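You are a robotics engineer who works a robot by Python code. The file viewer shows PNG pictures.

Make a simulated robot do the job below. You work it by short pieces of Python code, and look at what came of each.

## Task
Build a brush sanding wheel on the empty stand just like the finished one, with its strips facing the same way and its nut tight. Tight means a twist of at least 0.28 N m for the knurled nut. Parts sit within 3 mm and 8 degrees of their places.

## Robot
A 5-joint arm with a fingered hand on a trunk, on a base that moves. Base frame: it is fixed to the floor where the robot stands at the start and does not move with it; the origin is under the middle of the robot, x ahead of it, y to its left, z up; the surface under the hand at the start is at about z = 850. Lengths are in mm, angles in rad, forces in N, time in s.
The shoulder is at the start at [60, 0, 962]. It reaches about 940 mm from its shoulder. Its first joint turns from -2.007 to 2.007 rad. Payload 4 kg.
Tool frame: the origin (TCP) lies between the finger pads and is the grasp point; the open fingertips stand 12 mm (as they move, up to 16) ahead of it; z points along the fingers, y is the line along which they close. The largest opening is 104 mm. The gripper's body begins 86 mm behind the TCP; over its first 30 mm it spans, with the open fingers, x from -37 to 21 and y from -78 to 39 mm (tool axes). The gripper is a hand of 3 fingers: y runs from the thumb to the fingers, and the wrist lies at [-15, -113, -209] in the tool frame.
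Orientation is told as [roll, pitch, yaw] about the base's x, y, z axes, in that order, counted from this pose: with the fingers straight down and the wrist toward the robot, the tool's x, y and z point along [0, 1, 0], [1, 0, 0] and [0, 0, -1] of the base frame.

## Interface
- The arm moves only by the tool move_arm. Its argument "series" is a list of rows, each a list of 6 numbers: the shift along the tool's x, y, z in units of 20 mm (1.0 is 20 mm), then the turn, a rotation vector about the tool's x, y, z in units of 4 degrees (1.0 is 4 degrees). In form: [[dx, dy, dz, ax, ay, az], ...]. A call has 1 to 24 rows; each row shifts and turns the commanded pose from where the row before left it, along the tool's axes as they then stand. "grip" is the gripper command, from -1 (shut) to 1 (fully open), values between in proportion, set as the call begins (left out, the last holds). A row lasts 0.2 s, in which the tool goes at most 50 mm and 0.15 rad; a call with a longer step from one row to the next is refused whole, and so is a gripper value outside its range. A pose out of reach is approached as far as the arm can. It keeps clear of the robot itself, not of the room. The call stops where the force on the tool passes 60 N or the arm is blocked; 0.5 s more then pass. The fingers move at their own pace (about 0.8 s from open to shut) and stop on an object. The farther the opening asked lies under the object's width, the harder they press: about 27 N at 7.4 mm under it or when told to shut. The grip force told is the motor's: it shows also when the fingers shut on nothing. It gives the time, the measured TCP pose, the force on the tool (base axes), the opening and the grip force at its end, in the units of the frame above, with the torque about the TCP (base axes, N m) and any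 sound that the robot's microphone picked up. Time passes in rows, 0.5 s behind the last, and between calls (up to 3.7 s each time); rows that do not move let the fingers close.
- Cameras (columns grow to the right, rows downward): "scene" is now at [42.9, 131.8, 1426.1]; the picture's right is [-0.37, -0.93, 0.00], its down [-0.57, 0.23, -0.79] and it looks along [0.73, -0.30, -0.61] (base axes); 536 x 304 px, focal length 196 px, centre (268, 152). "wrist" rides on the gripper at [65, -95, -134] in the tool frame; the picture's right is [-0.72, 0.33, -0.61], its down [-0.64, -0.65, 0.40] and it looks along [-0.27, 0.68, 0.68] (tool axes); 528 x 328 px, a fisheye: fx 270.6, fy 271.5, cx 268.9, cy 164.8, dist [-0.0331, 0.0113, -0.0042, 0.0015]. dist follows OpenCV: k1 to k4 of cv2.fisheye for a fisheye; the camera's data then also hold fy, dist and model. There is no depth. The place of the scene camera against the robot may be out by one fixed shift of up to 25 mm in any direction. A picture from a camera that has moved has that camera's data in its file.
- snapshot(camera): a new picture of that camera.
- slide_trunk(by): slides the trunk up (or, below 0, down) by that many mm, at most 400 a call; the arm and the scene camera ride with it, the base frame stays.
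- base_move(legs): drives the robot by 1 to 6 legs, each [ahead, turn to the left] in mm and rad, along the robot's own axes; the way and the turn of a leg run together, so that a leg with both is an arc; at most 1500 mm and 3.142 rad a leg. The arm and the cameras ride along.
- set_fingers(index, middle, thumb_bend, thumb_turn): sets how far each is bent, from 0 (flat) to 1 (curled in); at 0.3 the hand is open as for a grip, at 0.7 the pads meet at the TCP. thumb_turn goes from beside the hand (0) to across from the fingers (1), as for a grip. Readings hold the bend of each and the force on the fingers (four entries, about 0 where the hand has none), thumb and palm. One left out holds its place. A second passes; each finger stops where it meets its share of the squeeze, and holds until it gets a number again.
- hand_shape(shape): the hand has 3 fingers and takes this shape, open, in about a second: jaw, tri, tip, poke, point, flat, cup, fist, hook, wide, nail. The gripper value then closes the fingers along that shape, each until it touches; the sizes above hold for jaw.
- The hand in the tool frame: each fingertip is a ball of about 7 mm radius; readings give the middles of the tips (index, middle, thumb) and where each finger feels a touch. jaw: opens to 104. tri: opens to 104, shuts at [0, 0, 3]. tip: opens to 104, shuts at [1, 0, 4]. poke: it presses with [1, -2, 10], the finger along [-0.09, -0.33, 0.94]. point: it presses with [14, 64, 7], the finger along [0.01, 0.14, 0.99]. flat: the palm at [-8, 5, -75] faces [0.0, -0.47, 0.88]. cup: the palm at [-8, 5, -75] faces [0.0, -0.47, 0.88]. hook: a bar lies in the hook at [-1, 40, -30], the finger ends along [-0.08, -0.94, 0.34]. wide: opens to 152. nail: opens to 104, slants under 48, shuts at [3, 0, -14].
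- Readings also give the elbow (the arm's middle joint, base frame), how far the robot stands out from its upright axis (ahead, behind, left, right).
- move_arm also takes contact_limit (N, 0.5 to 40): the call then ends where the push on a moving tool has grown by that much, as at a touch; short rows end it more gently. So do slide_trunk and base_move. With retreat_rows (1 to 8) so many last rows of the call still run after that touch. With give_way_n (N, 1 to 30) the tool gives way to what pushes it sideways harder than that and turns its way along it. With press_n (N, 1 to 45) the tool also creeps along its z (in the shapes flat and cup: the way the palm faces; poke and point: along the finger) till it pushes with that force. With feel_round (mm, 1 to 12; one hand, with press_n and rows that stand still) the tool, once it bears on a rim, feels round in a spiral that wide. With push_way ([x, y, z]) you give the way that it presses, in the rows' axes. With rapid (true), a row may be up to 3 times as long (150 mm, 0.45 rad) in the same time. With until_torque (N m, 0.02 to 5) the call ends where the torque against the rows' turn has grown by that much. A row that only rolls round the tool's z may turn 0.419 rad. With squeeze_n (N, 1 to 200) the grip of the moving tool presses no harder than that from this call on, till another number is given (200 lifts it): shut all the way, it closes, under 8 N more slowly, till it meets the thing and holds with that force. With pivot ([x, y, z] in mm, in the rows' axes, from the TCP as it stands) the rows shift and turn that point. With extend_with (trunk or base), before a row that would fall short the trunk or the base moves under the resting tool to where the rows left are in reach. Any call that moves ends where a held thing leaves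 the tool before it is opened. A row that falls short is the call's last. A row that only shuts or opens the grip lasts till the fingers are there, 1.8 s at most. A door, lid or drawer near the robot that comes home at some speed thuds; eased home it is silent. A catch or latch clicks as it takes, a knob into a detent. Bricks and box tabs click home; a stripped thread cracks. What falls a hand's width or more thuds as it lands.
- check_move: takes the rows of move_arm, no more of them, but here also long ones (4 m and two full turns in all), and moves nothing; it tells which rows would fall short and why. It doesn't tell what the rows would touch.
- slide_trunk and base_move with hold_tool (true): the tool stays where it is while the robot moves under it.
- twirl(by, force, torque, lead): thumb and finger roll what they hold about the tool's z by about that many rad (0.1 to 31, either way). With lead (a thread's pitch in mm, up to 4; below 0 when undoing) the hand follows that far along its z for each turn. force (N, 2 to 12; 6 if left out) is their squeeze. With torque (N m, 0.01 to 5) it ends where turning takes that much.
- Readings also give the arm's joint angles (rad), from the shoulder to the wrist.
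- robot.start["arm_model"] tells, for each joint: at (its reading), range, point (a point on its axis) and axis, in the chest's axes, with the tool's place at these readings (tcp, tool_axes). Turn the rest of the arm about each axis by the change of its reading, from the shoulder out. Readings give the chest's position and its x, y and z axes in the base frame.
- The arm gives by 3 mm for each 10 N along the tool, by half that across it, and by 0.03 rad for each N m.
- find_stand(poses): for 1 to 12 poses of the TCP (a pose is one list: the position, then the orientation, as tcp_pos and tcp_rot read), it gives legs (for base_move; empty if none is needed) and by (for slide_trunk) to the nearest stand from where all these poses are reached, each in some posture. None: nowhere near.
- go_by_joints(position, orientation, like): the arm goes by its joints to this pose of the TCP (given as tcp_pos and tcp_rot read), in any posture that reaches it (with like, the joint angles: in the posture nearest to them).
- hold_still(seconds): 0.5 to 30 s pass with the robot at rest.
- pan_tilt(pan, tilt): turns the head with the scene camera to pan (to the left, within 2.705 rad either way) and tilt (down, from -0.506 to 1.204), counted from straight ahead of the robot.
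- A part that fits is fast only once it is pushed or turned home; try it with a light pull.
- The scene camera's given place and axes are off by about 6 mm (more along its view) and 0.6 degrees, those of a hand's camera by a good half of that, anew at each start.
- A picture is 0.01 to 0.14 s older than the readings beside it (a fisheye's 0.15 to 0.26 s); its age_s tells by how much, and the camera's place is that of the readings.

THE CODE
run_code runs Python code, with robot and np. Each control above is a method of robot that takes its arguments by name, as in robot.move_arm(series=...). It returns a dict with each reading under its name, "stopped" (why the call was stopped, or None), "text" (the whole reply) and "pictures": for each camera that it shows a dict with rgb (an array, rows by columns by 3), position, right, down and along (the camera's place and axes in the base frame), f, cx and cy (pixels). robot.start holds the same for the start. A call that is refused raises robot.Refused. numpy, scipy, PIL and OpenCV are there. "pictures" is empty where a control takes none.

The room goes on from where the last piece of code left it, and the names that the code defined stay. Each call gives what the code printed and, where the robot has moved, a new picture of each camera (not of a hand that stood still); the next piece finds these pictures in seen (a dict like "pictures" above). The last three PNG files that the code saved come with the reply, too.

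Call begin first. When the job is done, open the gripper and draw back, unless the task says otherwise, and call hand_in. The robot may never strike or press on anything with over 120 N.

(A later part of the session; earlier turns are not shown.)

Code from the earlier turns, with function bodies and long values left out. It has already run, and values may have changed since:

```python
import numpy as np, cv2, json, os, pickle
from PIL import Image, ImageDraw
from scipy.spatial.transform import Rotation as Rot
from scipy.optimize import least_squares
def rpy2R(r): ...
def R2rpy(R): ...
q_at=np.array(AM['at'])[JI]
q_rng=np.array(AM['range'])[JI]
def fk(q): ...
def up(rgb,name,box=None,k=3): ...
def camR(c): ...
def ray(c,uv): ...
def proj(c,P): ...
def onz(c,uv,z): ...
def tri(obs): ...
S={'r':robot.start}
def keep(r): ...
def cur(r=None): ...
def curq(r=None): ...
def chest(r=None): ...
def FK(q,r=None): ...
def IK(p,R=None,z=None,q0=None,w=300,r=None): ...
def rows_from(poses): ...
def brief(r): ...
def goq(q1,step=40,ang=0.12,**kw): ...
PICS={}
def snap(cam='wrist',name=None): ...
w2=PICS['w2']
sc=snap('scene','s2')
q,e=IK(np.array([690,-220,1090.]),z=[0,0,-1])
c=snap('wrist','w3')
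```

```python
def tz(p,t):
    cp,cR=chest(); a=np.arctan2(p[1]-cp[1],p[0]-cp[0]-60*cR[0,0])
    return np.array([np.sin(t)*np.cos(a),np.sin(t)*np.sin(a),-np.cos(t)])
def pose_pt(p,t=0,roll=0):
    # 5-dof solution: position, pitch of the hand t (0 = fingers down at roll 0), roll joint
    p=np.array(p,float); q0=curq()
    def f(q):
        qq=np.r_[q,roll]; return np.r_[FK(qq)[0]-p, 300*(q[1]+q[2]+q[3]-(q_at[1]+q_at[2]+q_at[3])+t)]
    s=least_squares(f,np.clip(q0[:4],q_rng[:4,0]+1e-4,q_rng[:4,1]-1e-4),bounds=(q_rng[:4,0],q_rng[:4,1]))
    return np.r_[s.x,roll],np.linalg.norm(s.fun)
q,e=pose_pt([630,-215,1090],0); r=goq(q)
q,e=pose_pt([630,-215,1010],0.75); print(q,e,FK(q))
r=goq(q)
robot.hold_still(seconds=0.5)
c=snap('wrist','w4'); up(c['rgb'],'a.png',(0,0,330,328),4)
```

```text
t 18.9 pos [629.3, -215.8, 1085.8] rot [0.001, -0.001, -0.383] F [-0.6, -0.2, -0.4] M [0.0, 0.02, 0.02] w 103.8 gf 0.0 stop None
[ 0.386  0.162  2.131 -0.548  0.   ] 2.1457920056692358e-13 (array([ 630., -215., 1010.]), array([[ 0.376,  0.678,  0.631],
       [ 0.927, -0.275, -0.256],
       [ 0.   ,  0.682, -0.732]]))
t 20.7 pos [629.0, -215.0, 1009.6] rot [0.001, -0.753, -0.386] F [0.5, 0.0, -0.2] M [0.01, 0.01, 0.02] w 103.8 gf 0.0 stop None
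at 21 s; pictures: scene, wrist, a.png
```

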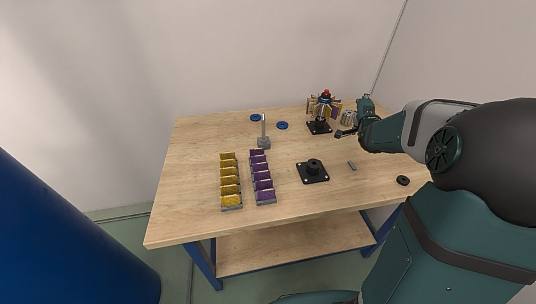

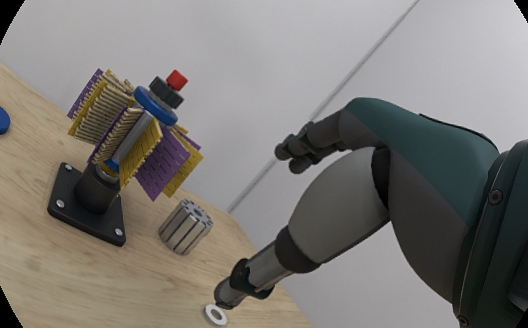

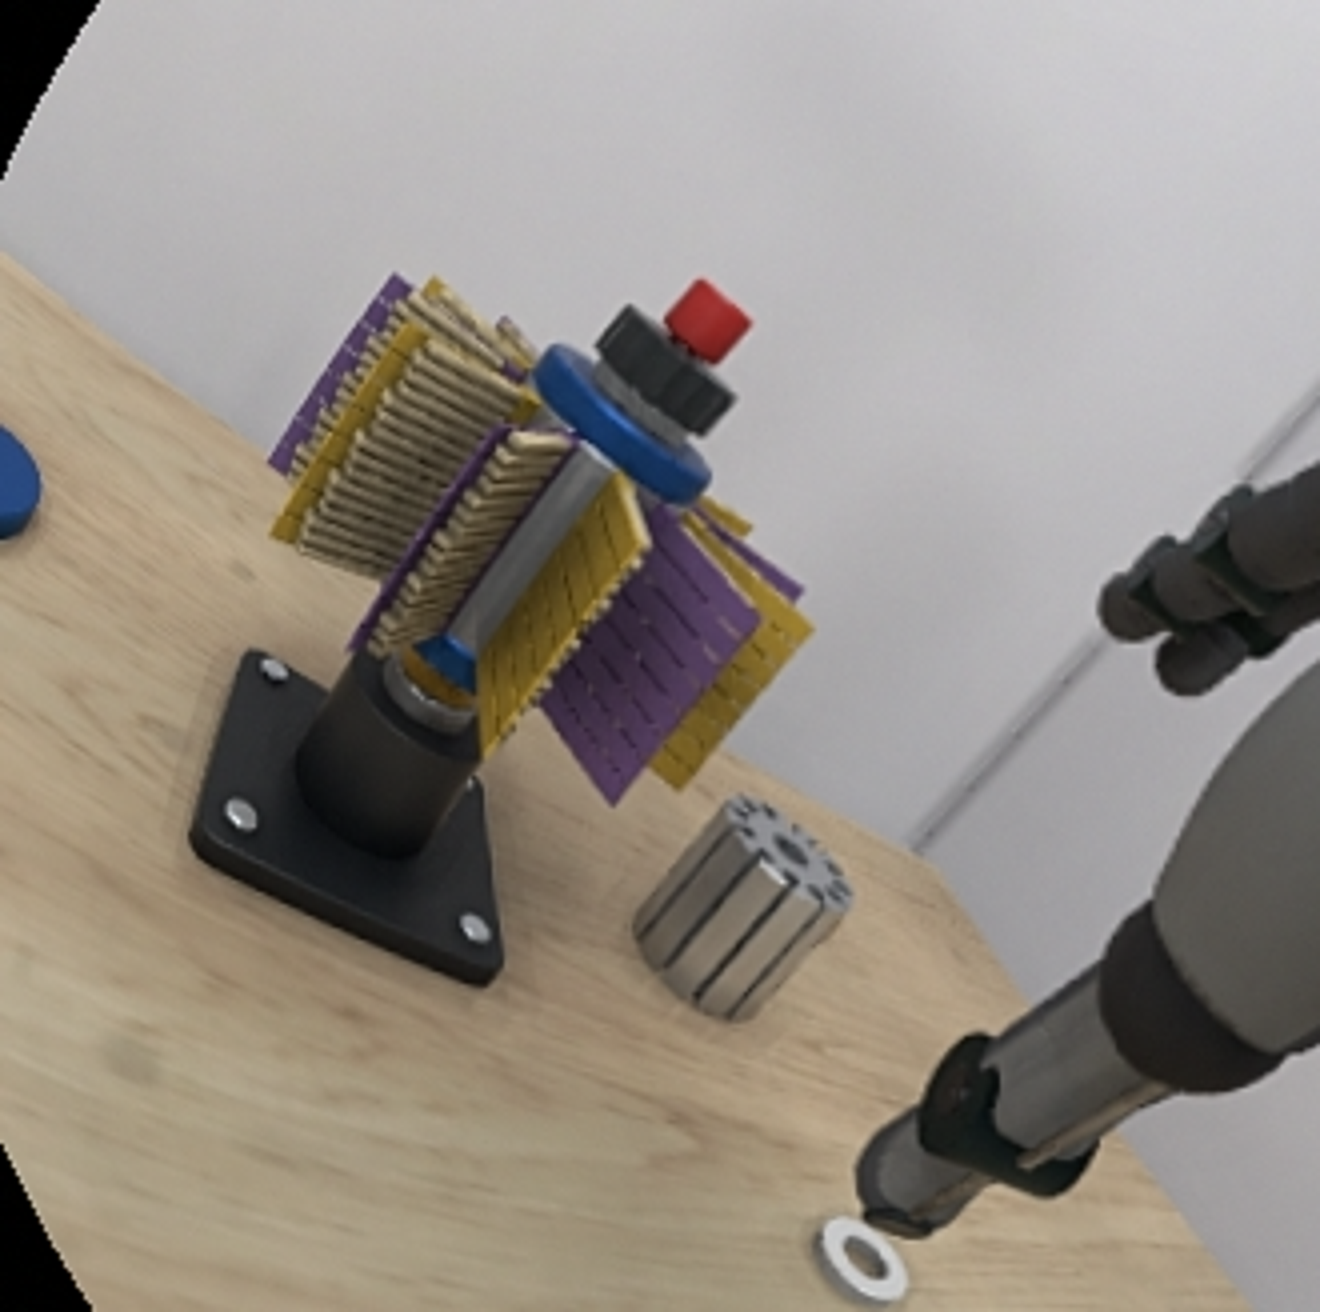

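```python
lib3=r'''
def side(c,P,w=200,h=240,s=5,grid=10,axis=None):
    # image on the vertical plane through P facing the camera
    P=np.array(P,float); d=P-c['position']; d[2]=0; d/=np.linalg.norm(d)
    if axis is not None: d=np.array(axis,float)
    rt=np.array([d[1],-d[0],0])
    U,V=np.meshgrid((np.arange(int(w*s))+.5)/s-w/2,h/2-(np.arange(int(h*s))+.5)/s)
    pts=P+U.reshape(-1,1)*rt+V.reshape(-1,1)*np.array([0,0,1.])
    uv=proj(c,pts).astype(np.float32).reshape(U.shape+(2,))-PIXO
    im=Image.fromarray(cv2.remap(np.asarray(c['rgb']).astype(np.uint8),uv[...,0],uv[...,1],cv2.INTER_CUBIC))
    dr=ImageDraw.Draw(im)
    if grid:
        for z in np.arange(np.ceil((P[2]-h/2)/grid)*grid,P[2]+h/2,grid):
            y=(P[2]+h/2-z)*s; dr.line([(0,y),(14,y)],fill=(255,0,0)); dr.text((16,y-5),'%d'%z,fill=(255,0,0)); dr.line([(w*s/2-3,y),(w*s/2+3,y)],fill=(0,255,0))
        for u in np.arange(-int(w/2/grid)*grid,w/2,grid):
            x=(u+w/2)*s; dr.line([(x,0),(x,10)],fill=(255,0,0)); dr.text((x-6,12),'%d'%u,fill=(255,0,0))
    return im
def top(c,P,w=100,h=100,s=8,grid=10,arr=False):
    # image on the horizontal plane through P; up = +x, left = +y
    P=np.array(P,float)
    U,V=np.meshgrid((np.arange(int(w*s))+.5)/s-w/2,h/2-(np.arange(int(h*s))+.5)/s)
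    pts=P+np.c_[V.ravel(),-U.ravel(),np.zeros(U.size)]
    uv=proj(c,pts).astype(np.float32).reshape(U.shape+(2,))-PIXO
    a=cv2.remap(np.asarray(c['rgb']).astype(np.uint8),uv[...,0],uv[...,1],cv2.INTER_CUBIC)
    if arr: return a
    im=Image.fromarray(a); dr=ImageDraw.Draw(im)
    if grid:
        xs=np.arange(np.ceil((P[0]-h/2)/grid)*grid,P[0]+h/2,grid); ys=np.arange(np.ceil((P[1]-w/2)/grid)*grid,P[1]+w/2,grid)
        for x in xs:
            v=(P[0]+h/2-x)*s; dr.line([(0,v),(10,v)],fill=(255,0,0)); dr.text((12,v-5),'%d'%x,fill=(255,0,0))
        for y in ys:
            u=(P[1]+w/2-y)*s; dr.line([(u,0),(u,10)],fill=(255,0,0)); dr.text((u-8,12),'%d'%y,fill=(255,0,0))
        for x in xs:
            for y in ys:
                v=(P[0]+h/2-x)*s; u=(P[1]+w/2-y)*s; dr.ellipse([u-1,v-1,u+1,v+1],fill=(0,255,0))
    return im
PIXO=np.float32(0.5)
def cat(ims,name='a.png',cols=None):
    cols=cols or len(ims); w=max(i.width for i in ims); h=max(i.height for i in ims); n=(len(ims)+cols-1)//cols
    W=Image.new('RGB',(w*cols,h*n))
    for k,i in enumerate(ims): W.paste(i,((k%cols)*w,(k//cols)*h))
    W.save(name); return W
'''
open('lib3.py','w').write(lib3); exec(lib3)
q,e=pose_pt([650,-215,935],0.70); print(q,e)
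r=goq(q,step=25)
robot.hold_still(seconds=0.5)
c=snap('wrist','w5')
cat([side(PICS['w4'],[786,-152,955],180,240,4.5),side(c,[786,-152,955],180,240,4.5)])
```

```text
[ 0.374  0.344  2.102 -0.651  0.   ] 1.9379597218896771e-13
t 22.4 pos [648.5, -214.4, 933.9] rot [-0.001, -0.702, -0.372] F [0.5, -0.2, -0.1] M [0.0, -0.03, -0.02] w 103.8 gf 0.1 stop None
at 23 s; pictures: scene, wrist, a.png
```

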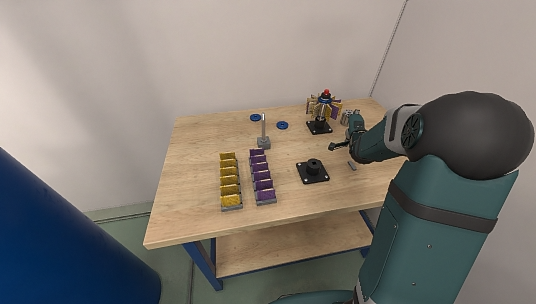

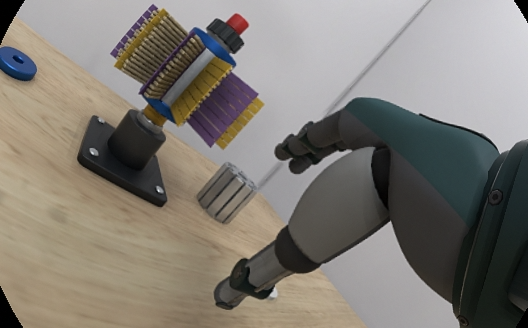

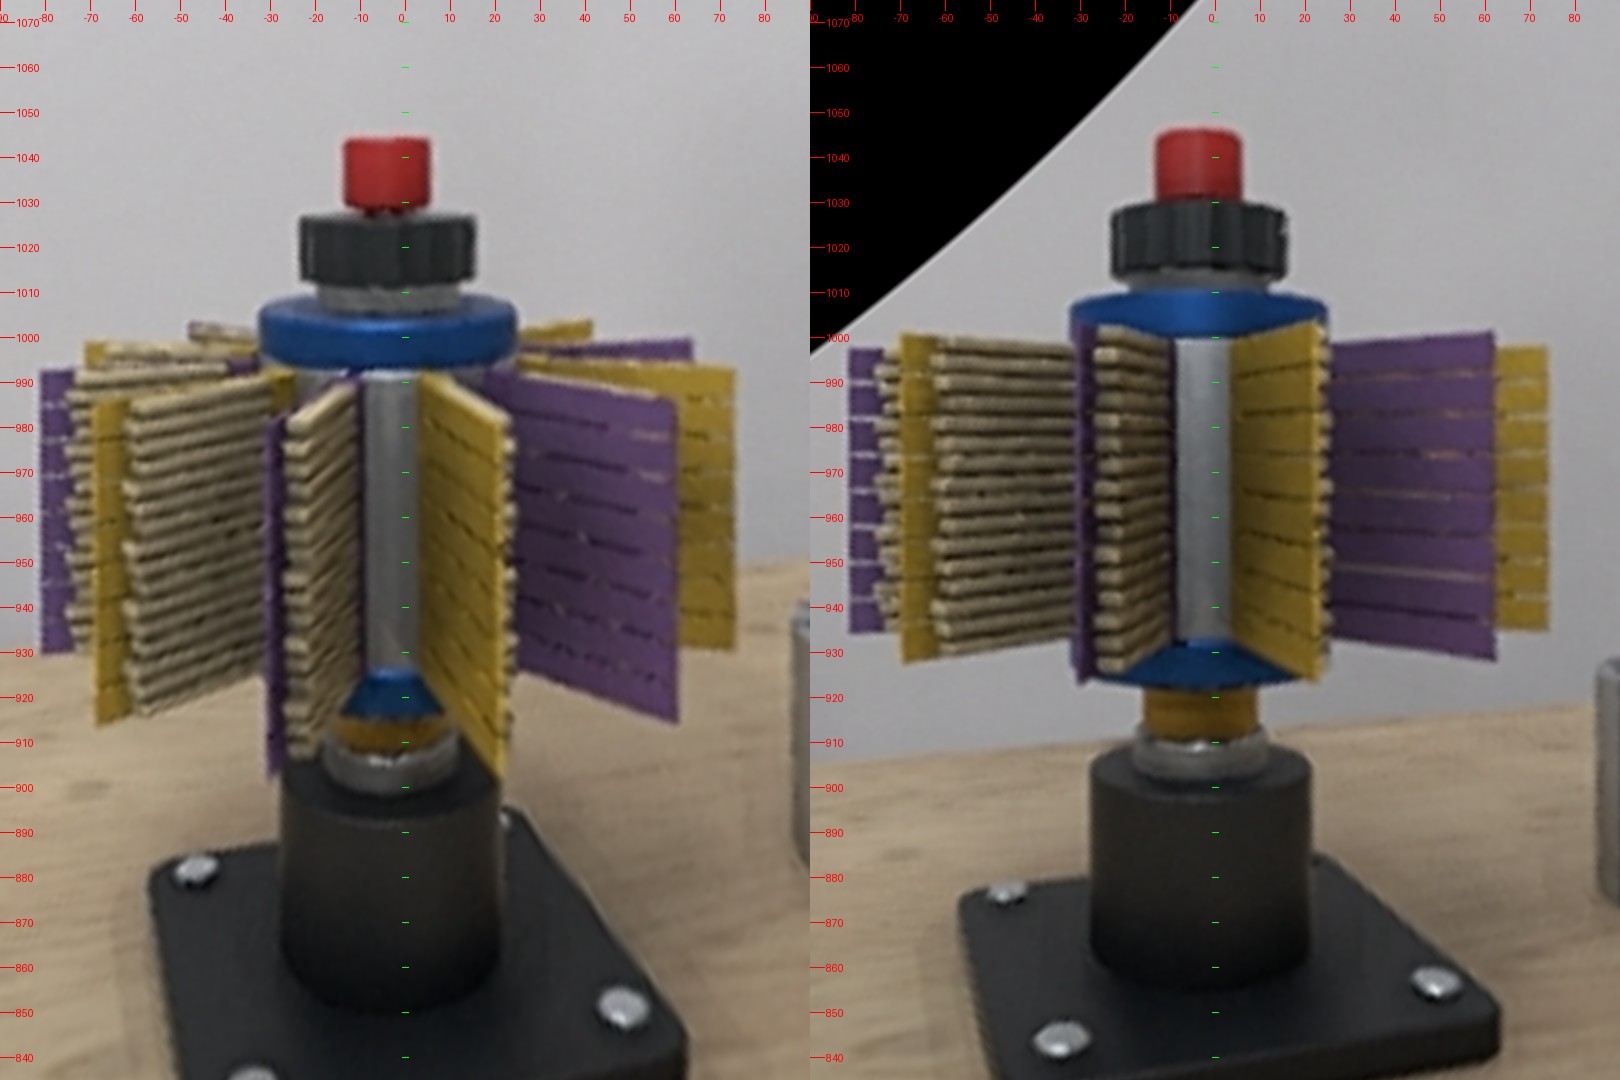

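```python
import time,datetime
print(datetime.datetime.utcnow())
q,e=pose_pt([630,-215,1080],0.5); r=goq(q)
views=[([560,-120,1060],0.0,0),([560,-120,1000],-0.3,0),([520,-110,985],0.0,0),([540,-100,1060],-0.2,0.5),([540,-60,1060],-0.2,-0.6),([560,40,1080],-0.3,0),([560,80,1090],-0.2,-0.5),([600,60,1090],0.1,0.5),([480,160,1030],-0.3,0)]
ims=[]
for i,(p,t,ro) in enumerate(views):
    q,e=pose_pt(p,t,ro)
    if e>1: print('skip',i,e); continue
    r=goq(q); keep(robot.hold_still(seconds=0.5))
    c=snap('wrist','c%d'%i); ims.append(up(c['rgb'],None,None,1))
cat(ims,'a.png',3)
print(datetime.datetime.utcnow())
```

```text
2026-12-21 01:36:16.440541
t 24.3 pos [627.8, -212.6, 1078.4] rot [0.001, -0.496, -0.384] F [-0.2, -0.5, 0.1] M [-0.02, 0.03, 0.0] w 103.8 gf 0.1 stop None
t 25.8 pos [561.0, -121.9, 1057.0] rot [0.0, -0.003, -0.264] F [-0.3, -0.4, 0.0] M [-0.01, -0.01, 0.02] w 103.8 gf 0.1 stop None
t 27.4 pos [559.1, -120.2, 997.1] rot [-0.002, 0.306, -0.262] F [0.1, 0.2, 0.0] M [-0.02, 0.01, 0.02] w 103.8 gf 0.0 stop None
t 28.9 pos [518.6, -109.5, 983.0] rot [0.004, -0.002, -0.273] F [0.9, 0.5, 0.2] M [-0.02, 0.0, 0.0] w 103.8 gf 0.0 stop None
t 30.7 pos [538.6, -98.9, 1057.5] rot [0.216, 0.242, -0.676] F [0.7, 0.0, 0.4] M [0.0, 0.01, 0.02] w 103.8 gf 0.1 stop None
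t 33.9 pos [539.9, -61.4, 1058.3] rot [-0.26, 0.261, 0.38] F [0.9, -0.1, -0.4] M [0.0, -0.04, -0.02] w 103.8 gf 0.0 stop None
t 35.6 pos [560.5, 38.6, 1077.8] rot [-0.001, 0.303, 0.047] F [0.0, 0.0, 0.2] M [0.03, -0.02, -0.02] w 103.8 gf 0.1 stop None
t 37.6 pos [558.9, 82.1, 1090.1] rot [-0.212, 0.247, 0.573] F [-0.7, 0.3, 0.1] M [-0.02, -0.02, -0.02] w 103.8 gf 0.1 stop None
t 40.7 pos [600.7, 59.2, 1088.7] rot [0.332, -0.036, -0.338] F [0.6, -0.4, -0.9] M [0.02, 0.01, -0.01] w 103.8 gf 0.1 stop None
t 43.4 pos [480.2, 160.2, 1027.8] rot [0.001, 0.298, 0.329] F [-0.6, -0.2, 0.5] M [0.01, -0.02, 0.0] w 103.8 gf 0.0 stop None
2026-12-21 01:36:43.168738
at 44 s; pictures: scene, wrist, a.png
```

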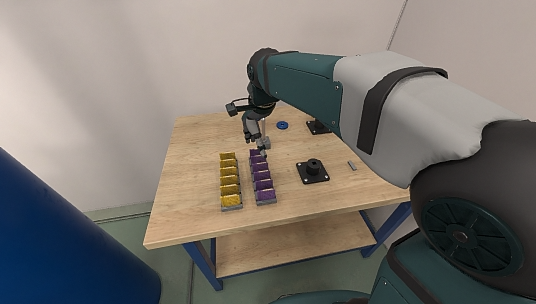

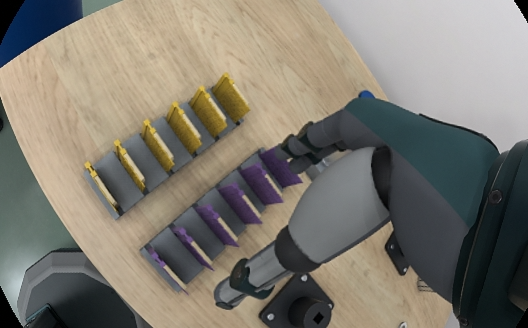

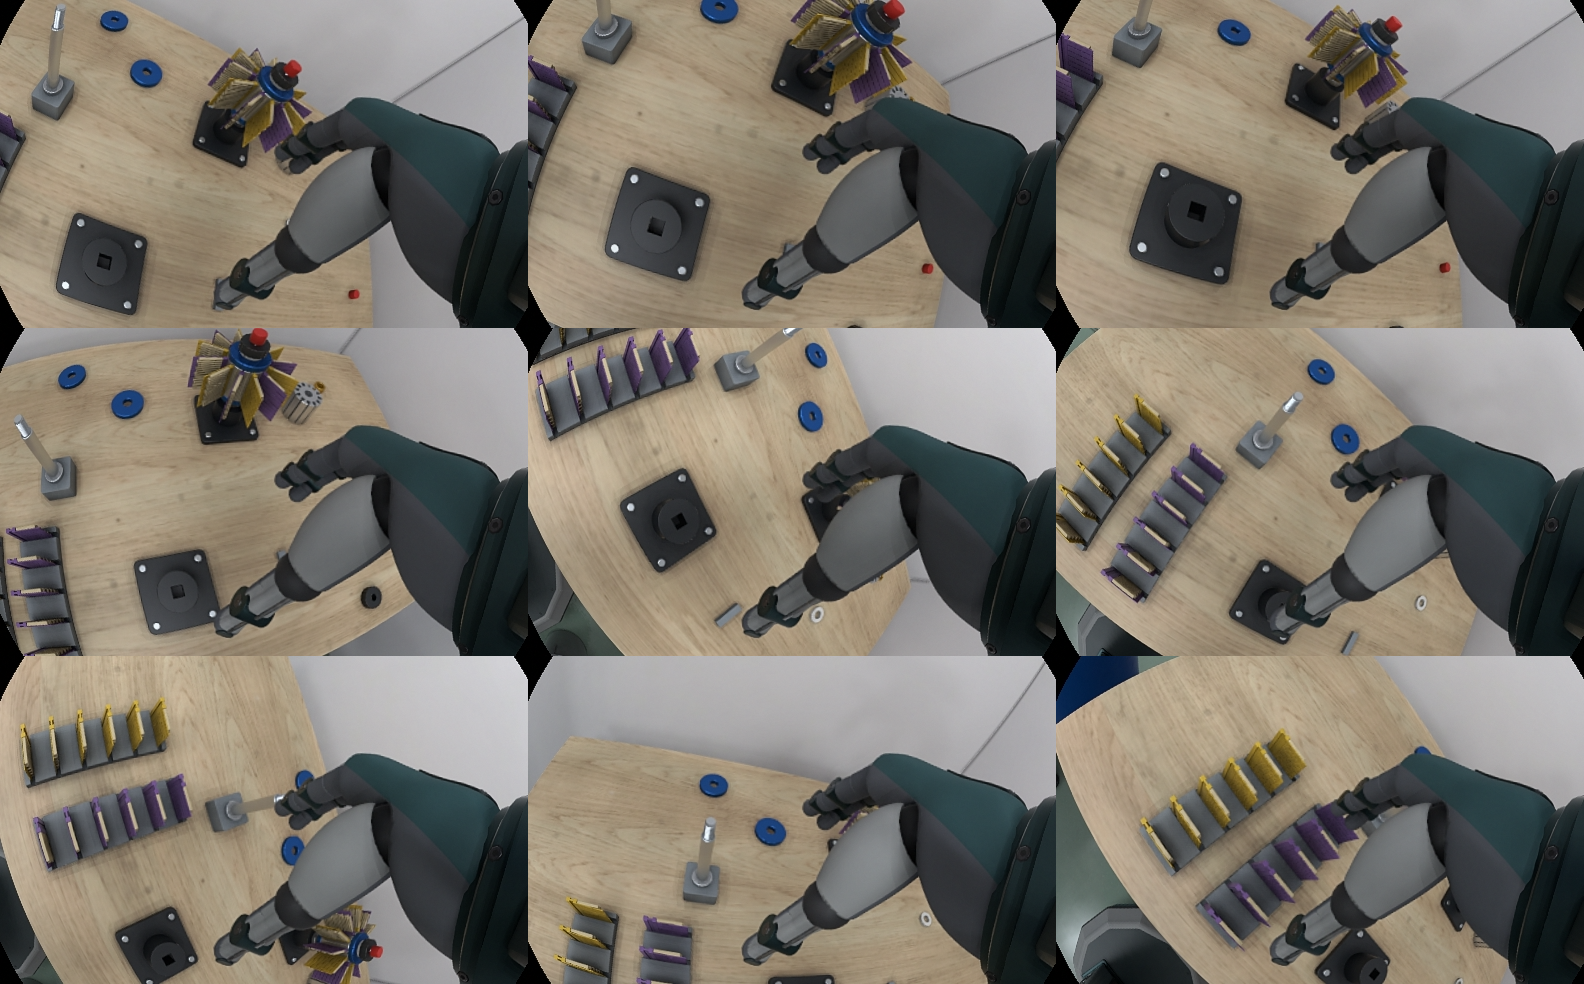

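```python
names=['w1','w2','w3']+['c%d'%i for i in range(9)]+['w4']
for n in names:
    c=PICS[n]; p,R=c['tcp']; print(n,R.T@(c['position']-p), (R.T@camR(c))[:,2])
def woodmask(rgb):
    a=cv2.GaussianBlur(np.asarray(rgb).astype(np.float32),(0,0),1.0); s=a.sum(2)+1e-3
    r,g,b=a[...,0]/s,a[...,1]/s,a[...,2]/s
    m=(r>0.36)&(r<0.43)&(b>0.225)&(b<0.305)&(s>280)&(r>g+0.02)
    m=cv2.morphologyEx(m.astype(np.uint8),cv2.MORPH_CLOSE,np.ones((3,3)))
    return cv2.erode(m,np.ones((7,7)))
cat([up(PICS[n]['rgb']*woodmask(PICS[n]['rgb'])[...,None],None,None,1) for n in names[:12]],'a.png',3)
```

```text
w1 [  67.052  -94.631 -134.656] [-0.27   0.684  0.678]
w2 [  63.245  -97.155 -135.703] [-0.269  0.684  0.678]
w3 [  67.545  -94.895 -136.17 ] [-0.269  0.684  0.677]
c0 [  67.275  -94.844 -137.285] [-0.27   0.685  0.677]
c1 [  64.597  -94.35  -137.082] [-0.268  0.685  0.677]
c2 [  65.974  -94.86  -135.853] [-0.269  0.684  0.678]
c3 [  66.634  -95.046 -135.144] [-0.268  0.685  0.678]
c4 [  65.729  -95.084 -136.451] [-0.269  0.683  0.679]
c5 [  65.88   -94.522 -136.043] [-0.268  0.683  0.679]
c6 [  64.471  -94.267 -133.453] [-0.267  0.685  0.678]
c7 [  65.173  -95.685 -135.516] [-0.267  0.683  0.68 ]
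c8 [  65.363  -94.385 -134.033] [-0.268  0.684  0.678]
w4 [  66.532  -93.579 -134.646] [-0.268  0.682  0.681]
at 44 s; pictures: a.png
```

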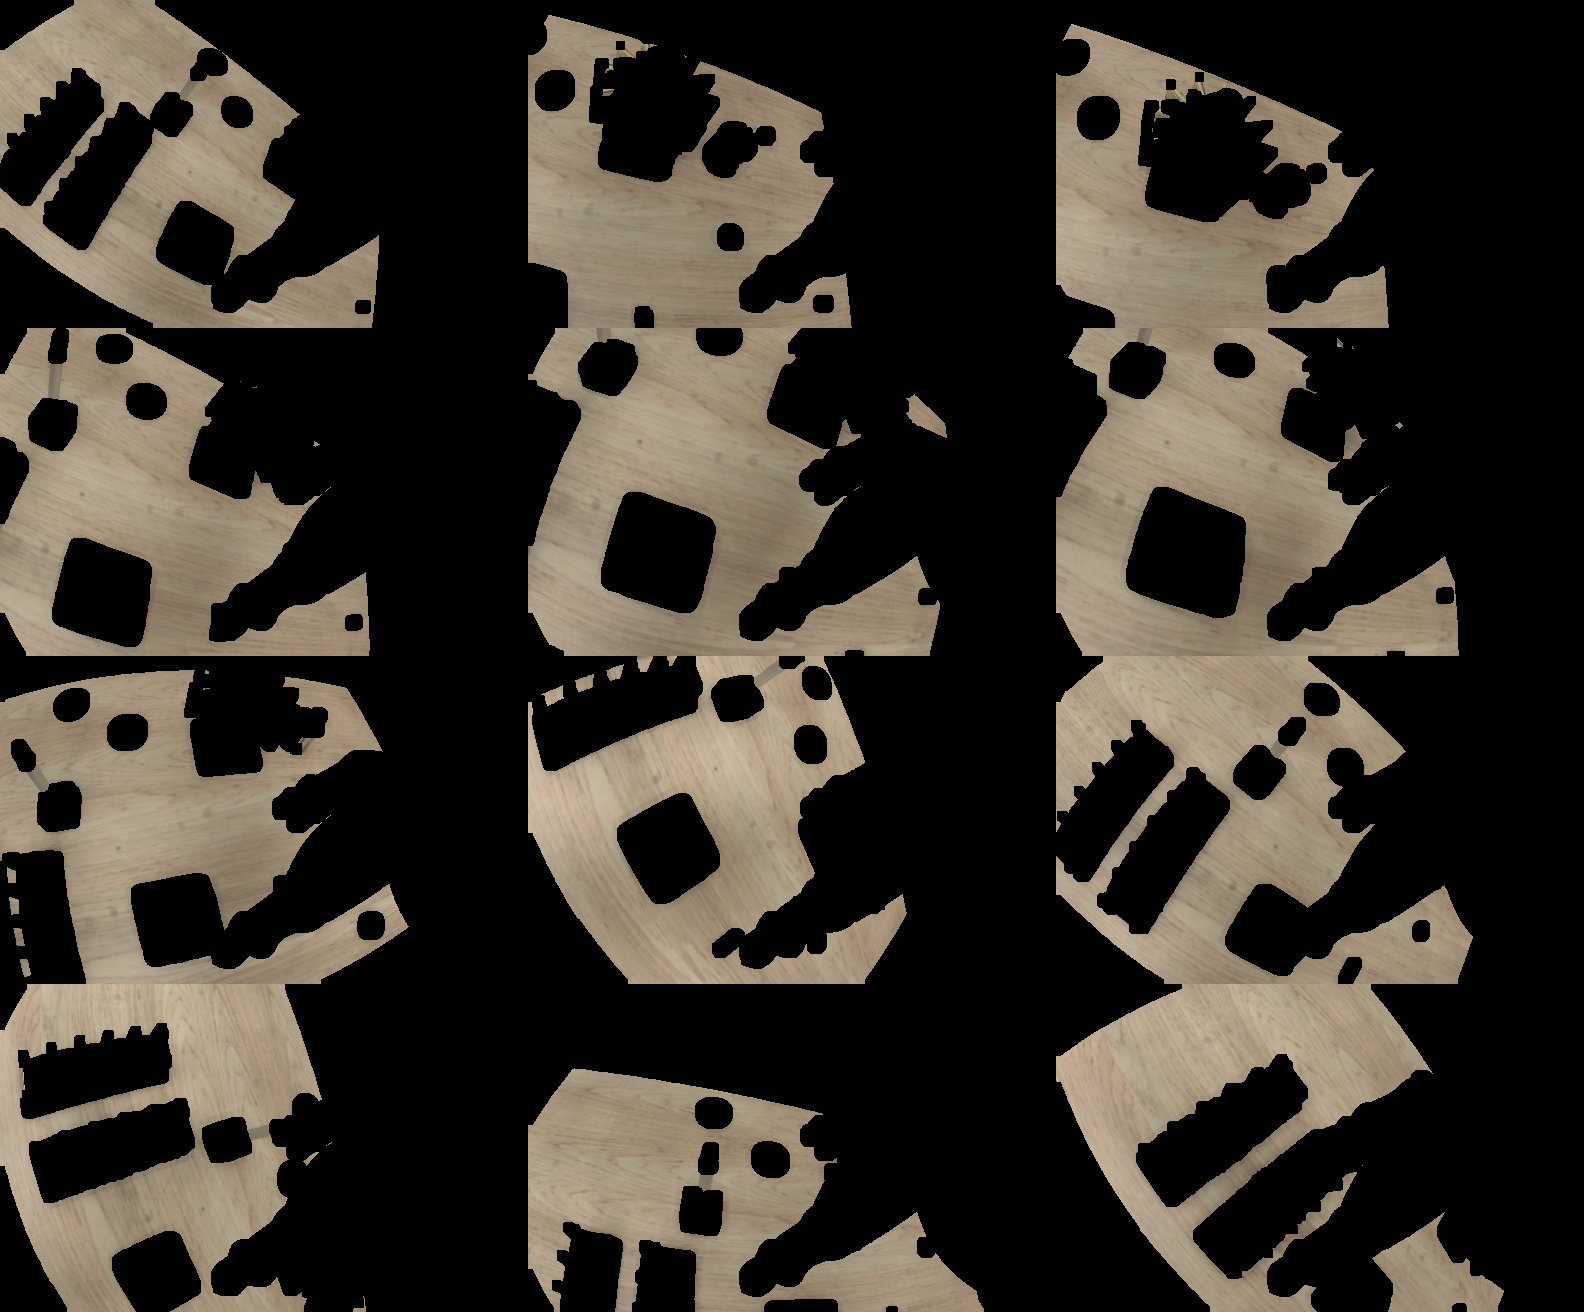

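```python
X0,X1,Y0,Y1=330,1020,-600,560
def ortho(c,z=850,s=1.0):
    xs=np.arange(X0,X1,1/s); ys=np.arange(Y0,Y1,1/s)
    XX,YY=np.meshgrid(xs,ys,indexing='ij')
    P=np.c_[XX.ravel(),YY.ravel(),np.full(XX.size,z)]
    uv=proj(c,P).astype(np.float32).reshape(XX.shape+(2,))-PIXO
    g=np.log(np.asarray(c['rgb']).astype(np.float32).sum(2)+10)
    m=woodmask(c['rgb'])
    G=cv2.remap(g,uv[...,0],uv[...,1],cv2.INTER_CUBIC); M=cv2.remap(m,uv[...,0],uv[...,1],cv2.INTER_NEAREST,borderValue=0)
    dist=np.linalg.norm(P-c['position'],axis=1).reshape(XX.shape)
    M=M*((dist**2/(c['position'][2]-z))<900)
    Mf=M.astype(np.float32)
    lo=cv2.GaussianBlur(G*Mf,(0,0),6)/np.maximum(cv2.GaussianBlur(Mf,(0,0),6),1e-3)
    H=cv2.GaussianBlur((G-lo)*Mf,(0,0),1.0)
    return H,M
def match(A,B,hw=22,sr=9,step=22,thr=0.7):
    (Ha,Ma),(Hb,Mb)=A,B; out=[]
    ok=cv2.erode((Ma*Mb).astype(np.uint8),np.ones((2*hw+7,2*hw+7)))
    for i in range(hw+sr,Ha.shape[0]-hw-sr,step):
        for j in range(hw+sr,Ha.shape[1]-hw-sr,step):
            if not ok[i,j]: continue
            T=Ha[i-hw:i+hw+1,j-hw:j+hw+1]; I=Hb[i-hw-sr:i+hw+sr+1,j-hw-sr:j+hw+sr+1]
            C=cv2.matchTemplate(I,T,cv2.TM_CCOEFF_NORMED); a,b=np.unravel_index(C.argmax(),C.shape)
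            if C[a,b]<thr or a in(0,2*sr) or b in(0,2*sr): continue
            g=np.array([C[a+1,b]-C[a-1,b],C[a,b+1]-C[a,b-1]])/2
            Hs=np.array([[C[a+1,b]+C[a-1,b]-2*C[a,b],(C[a+1,b+1]+C[a-1,b-1]-C[a+1,b-1]-C[a-1,b+1])/4],[0,C[a,b+1]+C[a,b-1]-2*C[a,b]]]); Hs[1,0]=Hs[0,1]
            ev=np.linalg.eigvalsh(-Hs)
            if ev[0]<0.012: continue
            d=-np.linalg.solve(Hs,g)
            out.append((X0+i,Y0+j,X0+i+a-sr+d[0],Y0+j+b-sr+d[1],C[a,b]))
    return np.array(out)
names=['w1','w2','w3']+['c%d'%i for i in range(9)]
OR={n:ortho(PICS[n]) for n in names}
COR=[]
for i,a in enumerate(names):
    for b in names[i+1:]:
        m=match(OR[a],OR[b])
        if len(m)>=4:
            ua=proj(PICS[a],np.c_[m[:,:2],np.full(len(m),850)]); ub=proj(PICS[b],np.c_[m[:,2:4],np.full(len(m),850)])
            COR.append((a,b,ua,ub)); print(a,b,len(m),np.median(m[:,2:4]-m[:,:2],0),end=' | ')
```

```text
w1 w2 29 [-5.463  1.562] | w1 w3 37 [-3.398  2.737] | w1 c0 70 [-0.899  2.259] | w1 c1 74 [-0.488  1.234] | w1 c2 69 [-1.149  2.264] | w1 c3 73 [-3.874  0.784] | w1 c4 82 [-0.65   6.053] | w1 c5 71 [-0.601  2.769] | w1 c6 67 [-1.245  6.12 ] | w1 c7 24 [-1.447  0.256] | w1 c8 29 [0.781 4.612] | w2 w3 64 [1.87  0.887] | w2 c0 53 [4.65  0.156] | w2 c1 35 [ 4.903 -0.149] | w2 c2 39 [4.126 0.486] | w2 c3 45 [ 1.541 -0.246] | w2 c4 33 [4.531 4.261] | w2 c5 12 [4.637 0.501] | w2 c7 29 [ 2.493 -3.5  ] | w2 c8 6 [5.341 1.12 ] | w3 c0 59 [ 2.664 -0.65 ] | w3 c1 40 [ 2.826 -1.219] | w3 c2 45 [ 2.113 -0.49 ] | w3 c3 51 [-0.682 -1.424] | w3 c4 38 [2.555 3.187] | w3 c5 10 [1.996 0.131] | w3 c7 22 [ 0.798 -4.217] | w3 c8 6 [ 3.494 -0.064] | c0 c1 90 [ 0.386 -0.825] | c0 c2 89 [-0.336 -0.047] | c0 c3 101 [-3.028 -1.357] | c0 c4 84 [0.162 3.8  ] | c0 c5 44 [-0.022  0.392] | c0 c6 37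 [-1.122  3.772] | c0 c7 25 [-1.885 -3.027] | c0 c8 11 [0.965 0.669] | c1 c2 88 [-0.682  0.812] | c1 c3 86 [-3.295 -0.42 ] | c1 c4 82 [-0.173  4.785] | c1 c5 44 [-0.277  1.437] | c1 c6 40 [-1.381  4.892] | c1 c7 16 [-1.914 -2.03 ] | c1 c8 6 [0.433 1.255] | c2 c3 87 [-2.654 -1.219] | c2 c4 75 [0.467 3.811] | c2 c5 39 [0.231 0.313] | c2 c6 33 [-0.9    3.704] | c2 c7 19 [-1.401 -2.858] | c2 c8 7 [1.282 0.492] | c3 c4 85 [3.09  5.219] | c3 c5 49 [2.914 2.022] | c3 c6 38 [1.845 5.413] | c3 c7 26 [ 2.032 -1.324] | c3 c8 7 [3.767 1.364] | c4 c5 49 [-0.168 -3.397] | c4 c6 47 [-1.202 -0.011] | c4 c7 13 [-2.01  -6.811] | c4 c8 6 [ 0.906 -3.272] | c5 c6 106 [-0.992  3.412] | c5 c7 94 [-1.276 -2.512] | c5 c8 70 [0.822 1.651] | c6 c7 81 [-0.19  -5.844] | c6 c8 68 [ 1.73  -1.966] | c7 c8 58 [2.114 3.73 ] |
at 44 s; pictures: none, as the robot has not moved
```

```python
def corr(c,dx):
    c2=dict(c); Rc=camR(c); c2['position']=c['position']+Rc@dx[:3]; Rn=Rc@Rot.from_rotvec(dx[3:6]).as_matrix()
    c2['right'],c2['down'],c2['along']=Rn.T; return c2
def ba(names,COR,sp=0.7,sr=0.0015,free_c=False):
    N=len(names)
    def cams(x):
        out={}
        for i,n in enumerate(names):
            c=corr(corr(PICS[n],x[9+6*i:15+6*i]*np.r_[1,1,1,.01,.01,.01]),x[:6]*np.r_[1,1,1,.01,.01,.01])
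            if free_c: c['cx']=c['cx']+x[7]; c['cy']=c['cy']+x[8]
            out[n]=c
        return out
    def f(x):
        C=cams(x); res=[]
        for a,b,ua,ub in COR:
            res.append(((onz(C[a],ua,850+x[6])-onz(C[b],ub,850+x[6]))[:,:2]/0.3/2).ravel())
        res.append((x[9:].reshape(N,6)*np.r_[1/sp,1/sp,1/sp,.01/sr,.01/sr,.01/sr]).ravel())
        res.append(x[:9]/np.r_[4,4,4,.7,.7,.7,10,1,1])
        return np.concatenate(res)
    s=least_squares(f,np.zeros(9+6*N),loss='soft_l1',f_scale=2)
    cov=np.linalg.inv(s.jac.T@s.jac)
    return s,cams(s.x),np.sqrt(np.diag(cov))
s,C,sd=ba(names,COR)
print(s.x[:9],sd[:9]); print(s.x[9:].reshape(-1,6)); print('rms',np.sqrt(np.mean(s.fun[:-9-6*len(names)]**2))*0.6)
for n in names:
    p,R=PICS[n]['tcp']; print(n,R.T@(C[n]['position']-p), Rot.from_matrix((R.T@camR(C[n]))@(PICS['c0']['tcp'][1].T@camR(C['c0'])).T).as_rotvec()*1000)
```

```text
[-2.56   3.713 -0.101  0.071 -0.28   0.567  1.337  0.     0.   ] [0.724 0.689 1.466 0.109 0.091 0.141 1.769 1.    1.   ]
[[-0.342 -0.228 -0.699  0.139 -0.123  0.265]
 [-0.687 -1.272  0.415 -0.051 -0.101  0.088]
 [-0.486  0.573  0.494 -0.053 -0.078 -0.124]
 [ 0.167  0.443  0.106 -0.136 -0.139  0.07 ]
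 [-1.195  0.583 -0.636  0.004 -0.126  0.1  ]
 [ 0.272 -0.287 -0.163  0.115 -0.031 -0.049]
 [ 1.288  0.318 -0.042  0.09  -0.165  0.232]
 [-0.408 -0.111  0.419 -0.12   0.166 -0.193]
 [ 0.631  0.181  0.019  0.055  0.002 -0.012]
 [ 0.347 -0.249 -0.806 -0.231  0.413 -0.21 ]
 [-0.301 -0.45   0.514  0.001  0.159 -0.011]
 [ 0.713  0.364  0.233  0.166  0.188 -0.088]]
rms 0.1245339587696555
w1 [  67.13   -98.397 -132.005] [-0.996  1.901 -1.06 ]
w2 [  63.935  -99.594 -132.511] [-0.138  0.235 -1.095]
w3 [  66.89   -98.414 -132.3  ] [-0.881  0.625 -0.7  ]
c0 [  66.338  -98.336 -134.135] [-0. -0. -0.]
c1 [  64.757  -98.875 -133.531] [-2.356  3.172 -1.014]
c2 [  65.494  -98.021 -133.242] [-0.864  0.395 -2.482]
c3 [  65.019  -98.187 -132.823] [-1.816  4.434 -0.983]
c4 [  65.474  -98.188 -132.961] [ 0.067 -1.126  0.385]
c5 [  64.795  -97.749 -133.342] [ 0.097  0.978 -2.444]
c6 [  64.078  -97.867 -131.306] [-2.057 -3.097 -1.217]
c7 [  65.029  -98.469 -132.164] [ 0.365  0.171 -2.427]
c8 [  64.037  -97.552 -131.156] [-2.337 -1.054 -2.819]
at 44 s; pictures: none, as the robot has not moved
```

```python
def snap(cam='wrist',name=None):
    r=robot.snapshot(camera=cam); c=dict(r['pictures'][cam]); c['tcp']=cur(); c['q']=curq(); c['r']={k:v for k,v in S['r'].items() if k not in('pictures','text')}
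    if name:
        PICS[name]=c; pickle.dump(PICS,open('pics.pkl','wb'))
    return c
def view(p,t,ro,name):
    q,e=pose_pt(p,t,ro)
    if e>1: print('skip',name,e); return None
    r=goq(q); keep(robot.hold_still(seconds=0.5))
    return snap('wrist',name)
views=[([500,170,985],-0.25,0),([600,190,1000],-0.25,0),([520,60,975],-0.25,0),([590,70,990],-0.35,0),([600,40,980],0.3,0),([560,-250,960],-0.2,0),([460,-390,950],-0.2,0),([560,-480,950],-0.1,0),([660,-370,970],0.0,0)]
ims=[]
for i,(p,t,ro) in enumerate(views):
    c=view(p,t,ro,'d%d'%i)
    if c: ims.append(up(c['rgb'],None,None,1))
cat(ims,'a.png',3)
```

```text
t 44.8 pos [498.3, 170.0, 983.6] rot [0.0, 0.259, 0.338] F [-0.5, -0.2, -0.4] M [-0.02, 0.03, 0.01] w 103.8 gf 0.1 stop None
t 46.3 pos [598.2, 189.1, 999.1] rot [-0.001, 0.247, 0.311] F [0.1, -0.4, 0.9] M [0.0, 0.03, 0.02] w 103.8 gf 0.0 stop None
t 48.2 pos [519.2, 61.6, 973.5] rot [0.001, 0.241, 0.095] F [0.1, -0.2, 0.2] M [0.01, -0.03, 0.01] w 103.8 gf 0.0 stop None
t 49.7 pos [589.2, 71.3, 987.5] rot [0.0, 0.352, 0.103] F [-0.9, 0.5, 0.3] M [0.04, -0.03, -0.01] w 103.8 gf 0.1 stop None
t 51.8 pos [599.4, 39.8, 980.7] rot [0.0, -0.305, 0.047] F [-0.3, 1.3, 0.4] M [0.04, 0.0, -0.01] w 103.8 gf 0.1 stop None
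t 54.4 pos [558.2, -249.6, 956.4] rot [0.002, 0.202, -0.495] F [0.1, 0.8, -1.4] M [0.0, 0.01, 0.0] w 103.8 gf 0.1 stop None
t 56.5 pos [458.4, -389.5, 947.4] rot [0.0, 0.2, -0.803] F [0.0, -0.5, 0.4] M [-0.01, 0.01, -0.01] w 103.8 gf 0.1 stop None
t 58.3 pos [559.4, -480.3, 949.8] rot [-0.002, 0.101, -0.783] F [-0.3, 0.2, 0.7] M [0.0, 0.02, -0.02] w 103.8 gf 0.1 stop None
t 60.1 pos [659.2, -368.3, 968.5] rot [0.0, -0.005, -0.575] F [0.3, 0.1, 0.0] M [0.0, 0.0, 0.0] w 103.8 gf 0.0 stop None
at 61 s; pictures: scene, wrist, a.png
```

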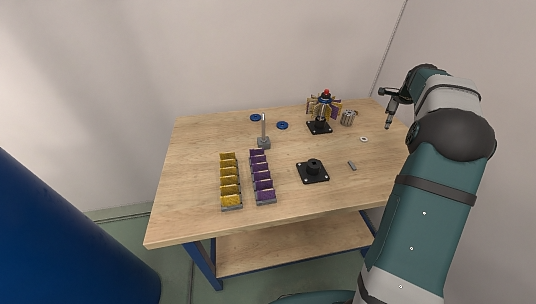

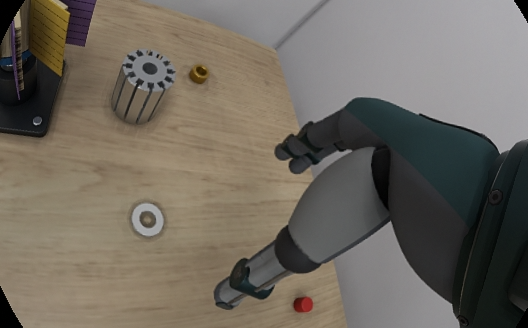

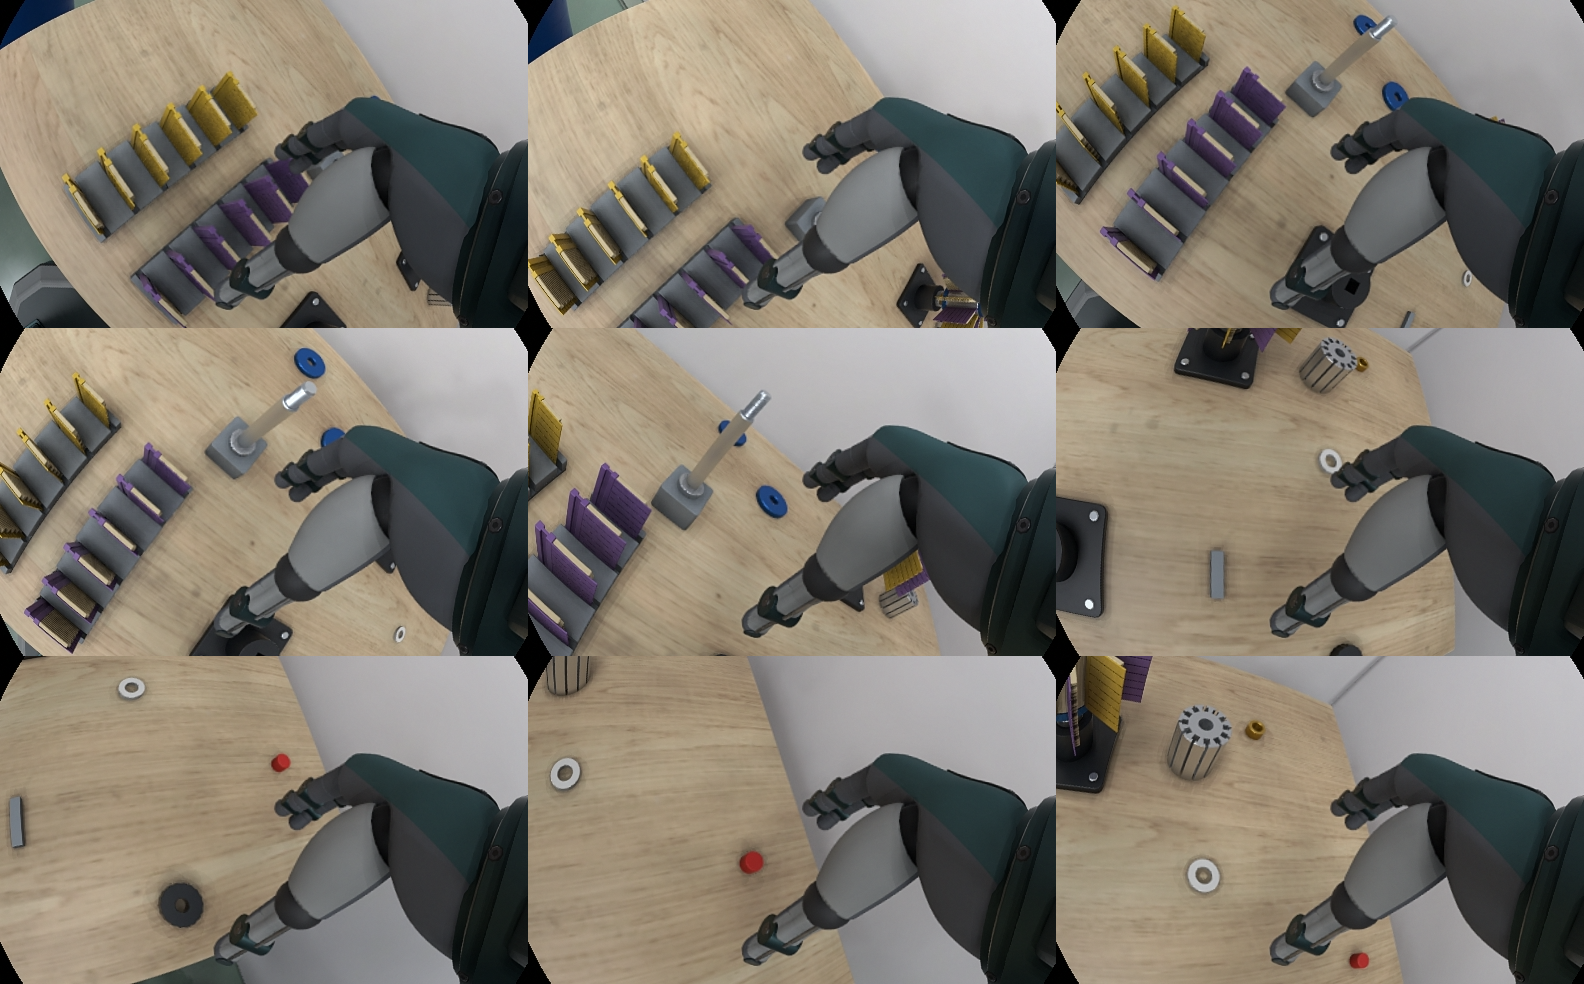

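```python
t0=time.time()
mount0=s.x[:6]*np.r_[1,1,1,.01,.01,.01]
names=['w1','w2','w3']+['c%d'%i for i in range(9)]+['d%d'%i for i in range(9)]+['w4','w5']
def getcor(C,zt):
    OR={n:ortho(C[n],zt) for n in C}; COR=[]; nm=list(C)
    for i,a in enumerate(nm):
        for b in nm[i+1:]:
            m=match(OR[a],OR[b],sr=6,step=26)
            if len(m)>=4:
                ua=proj(C[a],np.c_[m[:,:2],np.full(len(m),zt)]); ub=proj(C[b],np.c_[m[:,2:4],np.full(len(m),zt)])
                COR.append((a,b,ua,ub))
    return COR
SC=np.r_[1,1,1,.01,.01,.01]
def ba2(names,COR,sp=0.6,sr=0.002,x0=None):
    N=len(names); ix={n:i for i,n in enumerate(names)}
    ia=np.concatenate([[ix[a]]*len(ua) for a,b,ua,ub in COR]); ib=np.concatenate([[ix[b]]*len(ua) for a,b,ua,ub in COR])
    da=np.concatenate([ray(PICS[a],ua)@np.linalg.inv(camR(PICS[a])).T for a,b,ua,ub in COR]); db=np.concatenate([ray(PICS[b],ub)@np.linalg.inv(camR(PICS[b])).T for a,b,ua,ub in COR])
    def cams(x): return {n:corr(corr(PICS[n],x[7+6*i:13+6*i]*SC),x[:6]*SC) for i,n in enumerate(names)}
    def f(x):
        C=cams(x); P=np.array([C[n]['position'] for n in names]); R=np.array([camR(C[n]) for n in names])
        def hit(i,d):
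            w=np.einsum('nij,nj->ni',R[i],d); return P[i,:2]+w[:,:2]*((850+x[6]-P[i,2])/w[:,2])[:,None]
        return np.r_[((hit(ia,da)-hit(ib,db))/0.5).ravel(),(x[7:].reshape(N,6)*np.r_[1/sp,1/sp,1/sp,.01/sr,.01/sr,.01/sr]).ravel(),x[:7]/np.r_[4,4,4,.7,.7,.7,10]]
    s=least_squares(f,np.zeros(7+6*N) if x0 is None else x0,loss='soft_l1',f_scale=2)
    return s,cams(s.x),np.sqrt(np.diag(np.linalg.inv(s.jac.T@s.jac)))
C0={n:corr(PICS[n],mount0) for n in names}
COR=getcor(C0,851); print(len(COR),time.time()-t0)
s2,C,sd=ba2(names,COR); print(s2.x[:7],sd[:7],time.time()-t0); print(s2.x[7:].reshape(-1,6))
print('rms',np.sqrt(np.mean(s2.fun[:-7-6*len(names)]**2))*0.5)
for n in names[12:21]:
    p,R=PICS[n]['tcp']; p2,R2=FK(PICS[n]['q'],PICS[n]['r']); print(n,R.T@(C[n]['position']-p),R2.T@(C[n]['position']-p2),p-p2,Rot.from_matrix(R@R2.T).as_rotvec()*1000)
```

```text
192 9.611135482788086
[-2.593  3.709 -0.231  0.253 -0.394  0.4    0.586] [0.436 0.464 0.526 0.075 0.067 0.085 0.591] 17.587915420532227
[[ 0.089  0.409 -1.36   0.187 -0.161  0.28 ]
 [-0.642 -1.398  0.609  0.009 -0.014  0.17 ]
 [-0.321  0.409  0.717  0.024 -0.051 -0.038]
 [ 0.451  0.633  0.176 -0.092 -0.157  0.098]
 [-0.869  0.601 -0.497  0.01  -0.124  0.06 ]
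 [ 0.317  0.03   0.     0.142 -0.013 -0.038]
 [ 1.505  0.291 -0.193  0.042 -0.172  0.198]
 [-0.721  0.06   0.262 -0.102  0.36  -0.22 ]
 [ 0.592  0.348 -0.406  0.077  0.024 -0.034]
 [ 0.105 -0.265 -1.375 -0.181  0.532 -0.209]
 [-0.292 -0.424 -0.006 -0.049  0.059  0.022]
 [ 0.209  0.621 -0.489  0.189  0.208 -0.144]
 [ 0.558 -0.067  1.064  0.082  0.118  0.028]
 [ 0.229 -0.222  1.133  0.08  -0.052 -0.087]
 [ 0.176 -0.386  0.625 -0.051 -0.11  -0.039]
 [ 0.149  0.661  0.196  0.239 -0.024 -0.18 ]
 [-0.168 -0.38  -0.239 -0.056  0.088 -0.218]
 [ 0.156 -0.646 -0.093  0.108 -0.019  0.055]
 [-0.3    0.397  0.507 -0.066 -0.269  0.155]
 [-0.281  0.283 -0.002 -0.206 -0.132 -0.022]
 [ 0.07  -0.085 -0.532 -0.056  0.02   0.112]
 [-0.086 -0.466 -0.487 -0.196  0.073  0.111]
 [-0.754 -0.714  0.143 -0.098  0.025 -0.027]]
rms 0.12604966351727212
d0 [  64.662  -98.14  -132.681] [  64.876  -97.678 -130.393] [-0.339 -0.185 -2.314] [-2.458  1.051  0.422]
d1 [  64.734  -97.665 -132.846] [  64.725  -98.083 -131.471] [-0.539 -0.271 -1.131] [ 0.142 -1.307 -0.682]
d2 [  63.88   -97.516 -133.052] [  64.844  -98.166 -130.786] [-1.105  0.792 -1.951] [-0.128 -1.232 -0.566]
d3 [  65.022  -98.417 -133.214] [  65.079  -98.807 -131.915] [-0.37   0.141 -0.996] [ 0.555 -2.268  1.484]
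d4 [  65.194  -97.525 -132.555] [  65.257  -98.653 -131.3  ] [-0.887 -0.26  -1.617] [-0.365  0.764 -1.851]
d5 [  65.183  -98.312 -133.023] [  65.084  -98.708 -130.872] [-1.042  0.183 -2.013] [-0.534  1.063 -1.279]
d6 [  65.616  -98.951 -132.479] [  64.985  -98.907 -131.665] [-0.712 -0.591 -0.655] [-1.598  1.125 -0.081]
d7 [  65.615  -97.52  -132.43 ] [  65.006  -98.751 -131.862] [-1.352  0.57  -0.518] [ 0.718 -0.024 -0.159]
d8 [  64.508  -98.207 -133.486] [  65.513  -98.633 -131.254] [-0.114  1.126 -2.391] [ 0.815  1.46  -1.086]
at 61 s; pictures: none, as the robot has not moved
```

```python
MOUNT=s2.x[:6]*SC; ZT=850+s2.x[6]
num=0;den=0
for n in names:
    H,M=ortho(C[n],ZT); xs=np.arange(X0,X1); ys=np.arange(Y0,Y1); XX,YY=np.meshgrid(xs,ys,indexing='ij'); p=C[n]['position']
    d2=(XX-p[0])**2+(YY-p[1])**2+(p[2]-ZT)**2
    w=cv2.GaussianBlur(cv2.erode(M.astype(np.uint8),np.ones((7,7))).astype(np.float32),(0,0),2)*M*(1e5/d2)**1.5
    num=num+H*w; den=den+w
MAP=((num/np.maximum(den,1e-4)).astype(np.float32),(den>0.02).astype(np.uint8))
pickle.dump((MAP,MOUNT,ZT,C),open('map.pkl','wb'))
lib4=r'''
def reg(c0,verbose=True,sr=7):
    c=corr(c0,MOUNT); zt=ZT
    for it in range(2):
        m=match(ortho(c,zt),MAP,hw=18,sr=sr if it==0 else 4,step=16,thr=0.68)
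        if len(m)<6:
            if verbose: print('reg: few matches',len(m))
            c['nreg']=0; return c
        uv=proj(c,np.c_[m[:,:2],np.full(len(m),zt)]); cb=corr(c0,MOUNT)
        def f(x): return np.r_[((onz(corr(cb,x*SC),uv,zt)[:,:2]-m[:,2:4])/0.35).ravel(),x/np.r_[.8,.8,.8,.25,.25,.25]]
        s=least_squares(f,np.zeros(6),loss='soft_l1',f_scale=1.5); c=corr(cb,s.x*SC)
    if verbose: print('reg n',len(m),'dx',s.x,'med',np.median(np.abs(s.fun[:-6]))*.35)
    c['nreg']=len(m); return c
def look(name=None,hold=0.5,verbose=True):
    if hold: keep(robot.hold_still(seconds=hold))
    c=reg(snap('wrist',name),verbose)
    if name: C[name]=c
    return c
'''
open('lib4.py','w').write(lib4); exec(lib4)
t0=time.time(); reg(PICS['d3']); print(time.time()-t0)
Image.fromarray(np.clip(128+MAP[0]*2000,0,255).astype(np.uint8)[::-1,::-1]).save('b.png')
cat([top(C['c1'],[512,-50,904],70,70,8),top(C['c2'],[512,-50,904],70,70,8),top(C['c4'],[512,-50,904],70,70,8),top(C['c1'],[512,-50,858],140,140,4),top(C['c2'],[512,-50,858],140,140,4),top(C['c4'],[512,-50,858],140,140,4)],'a.png',3)
```

```text
reg n 199 dx [ 0.227  0.679  0.243  0.238 -0.038 -0.185] med 0.04243401530936808
0.8921902179718018
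at 61 s; pictures: b.png, a.png
```

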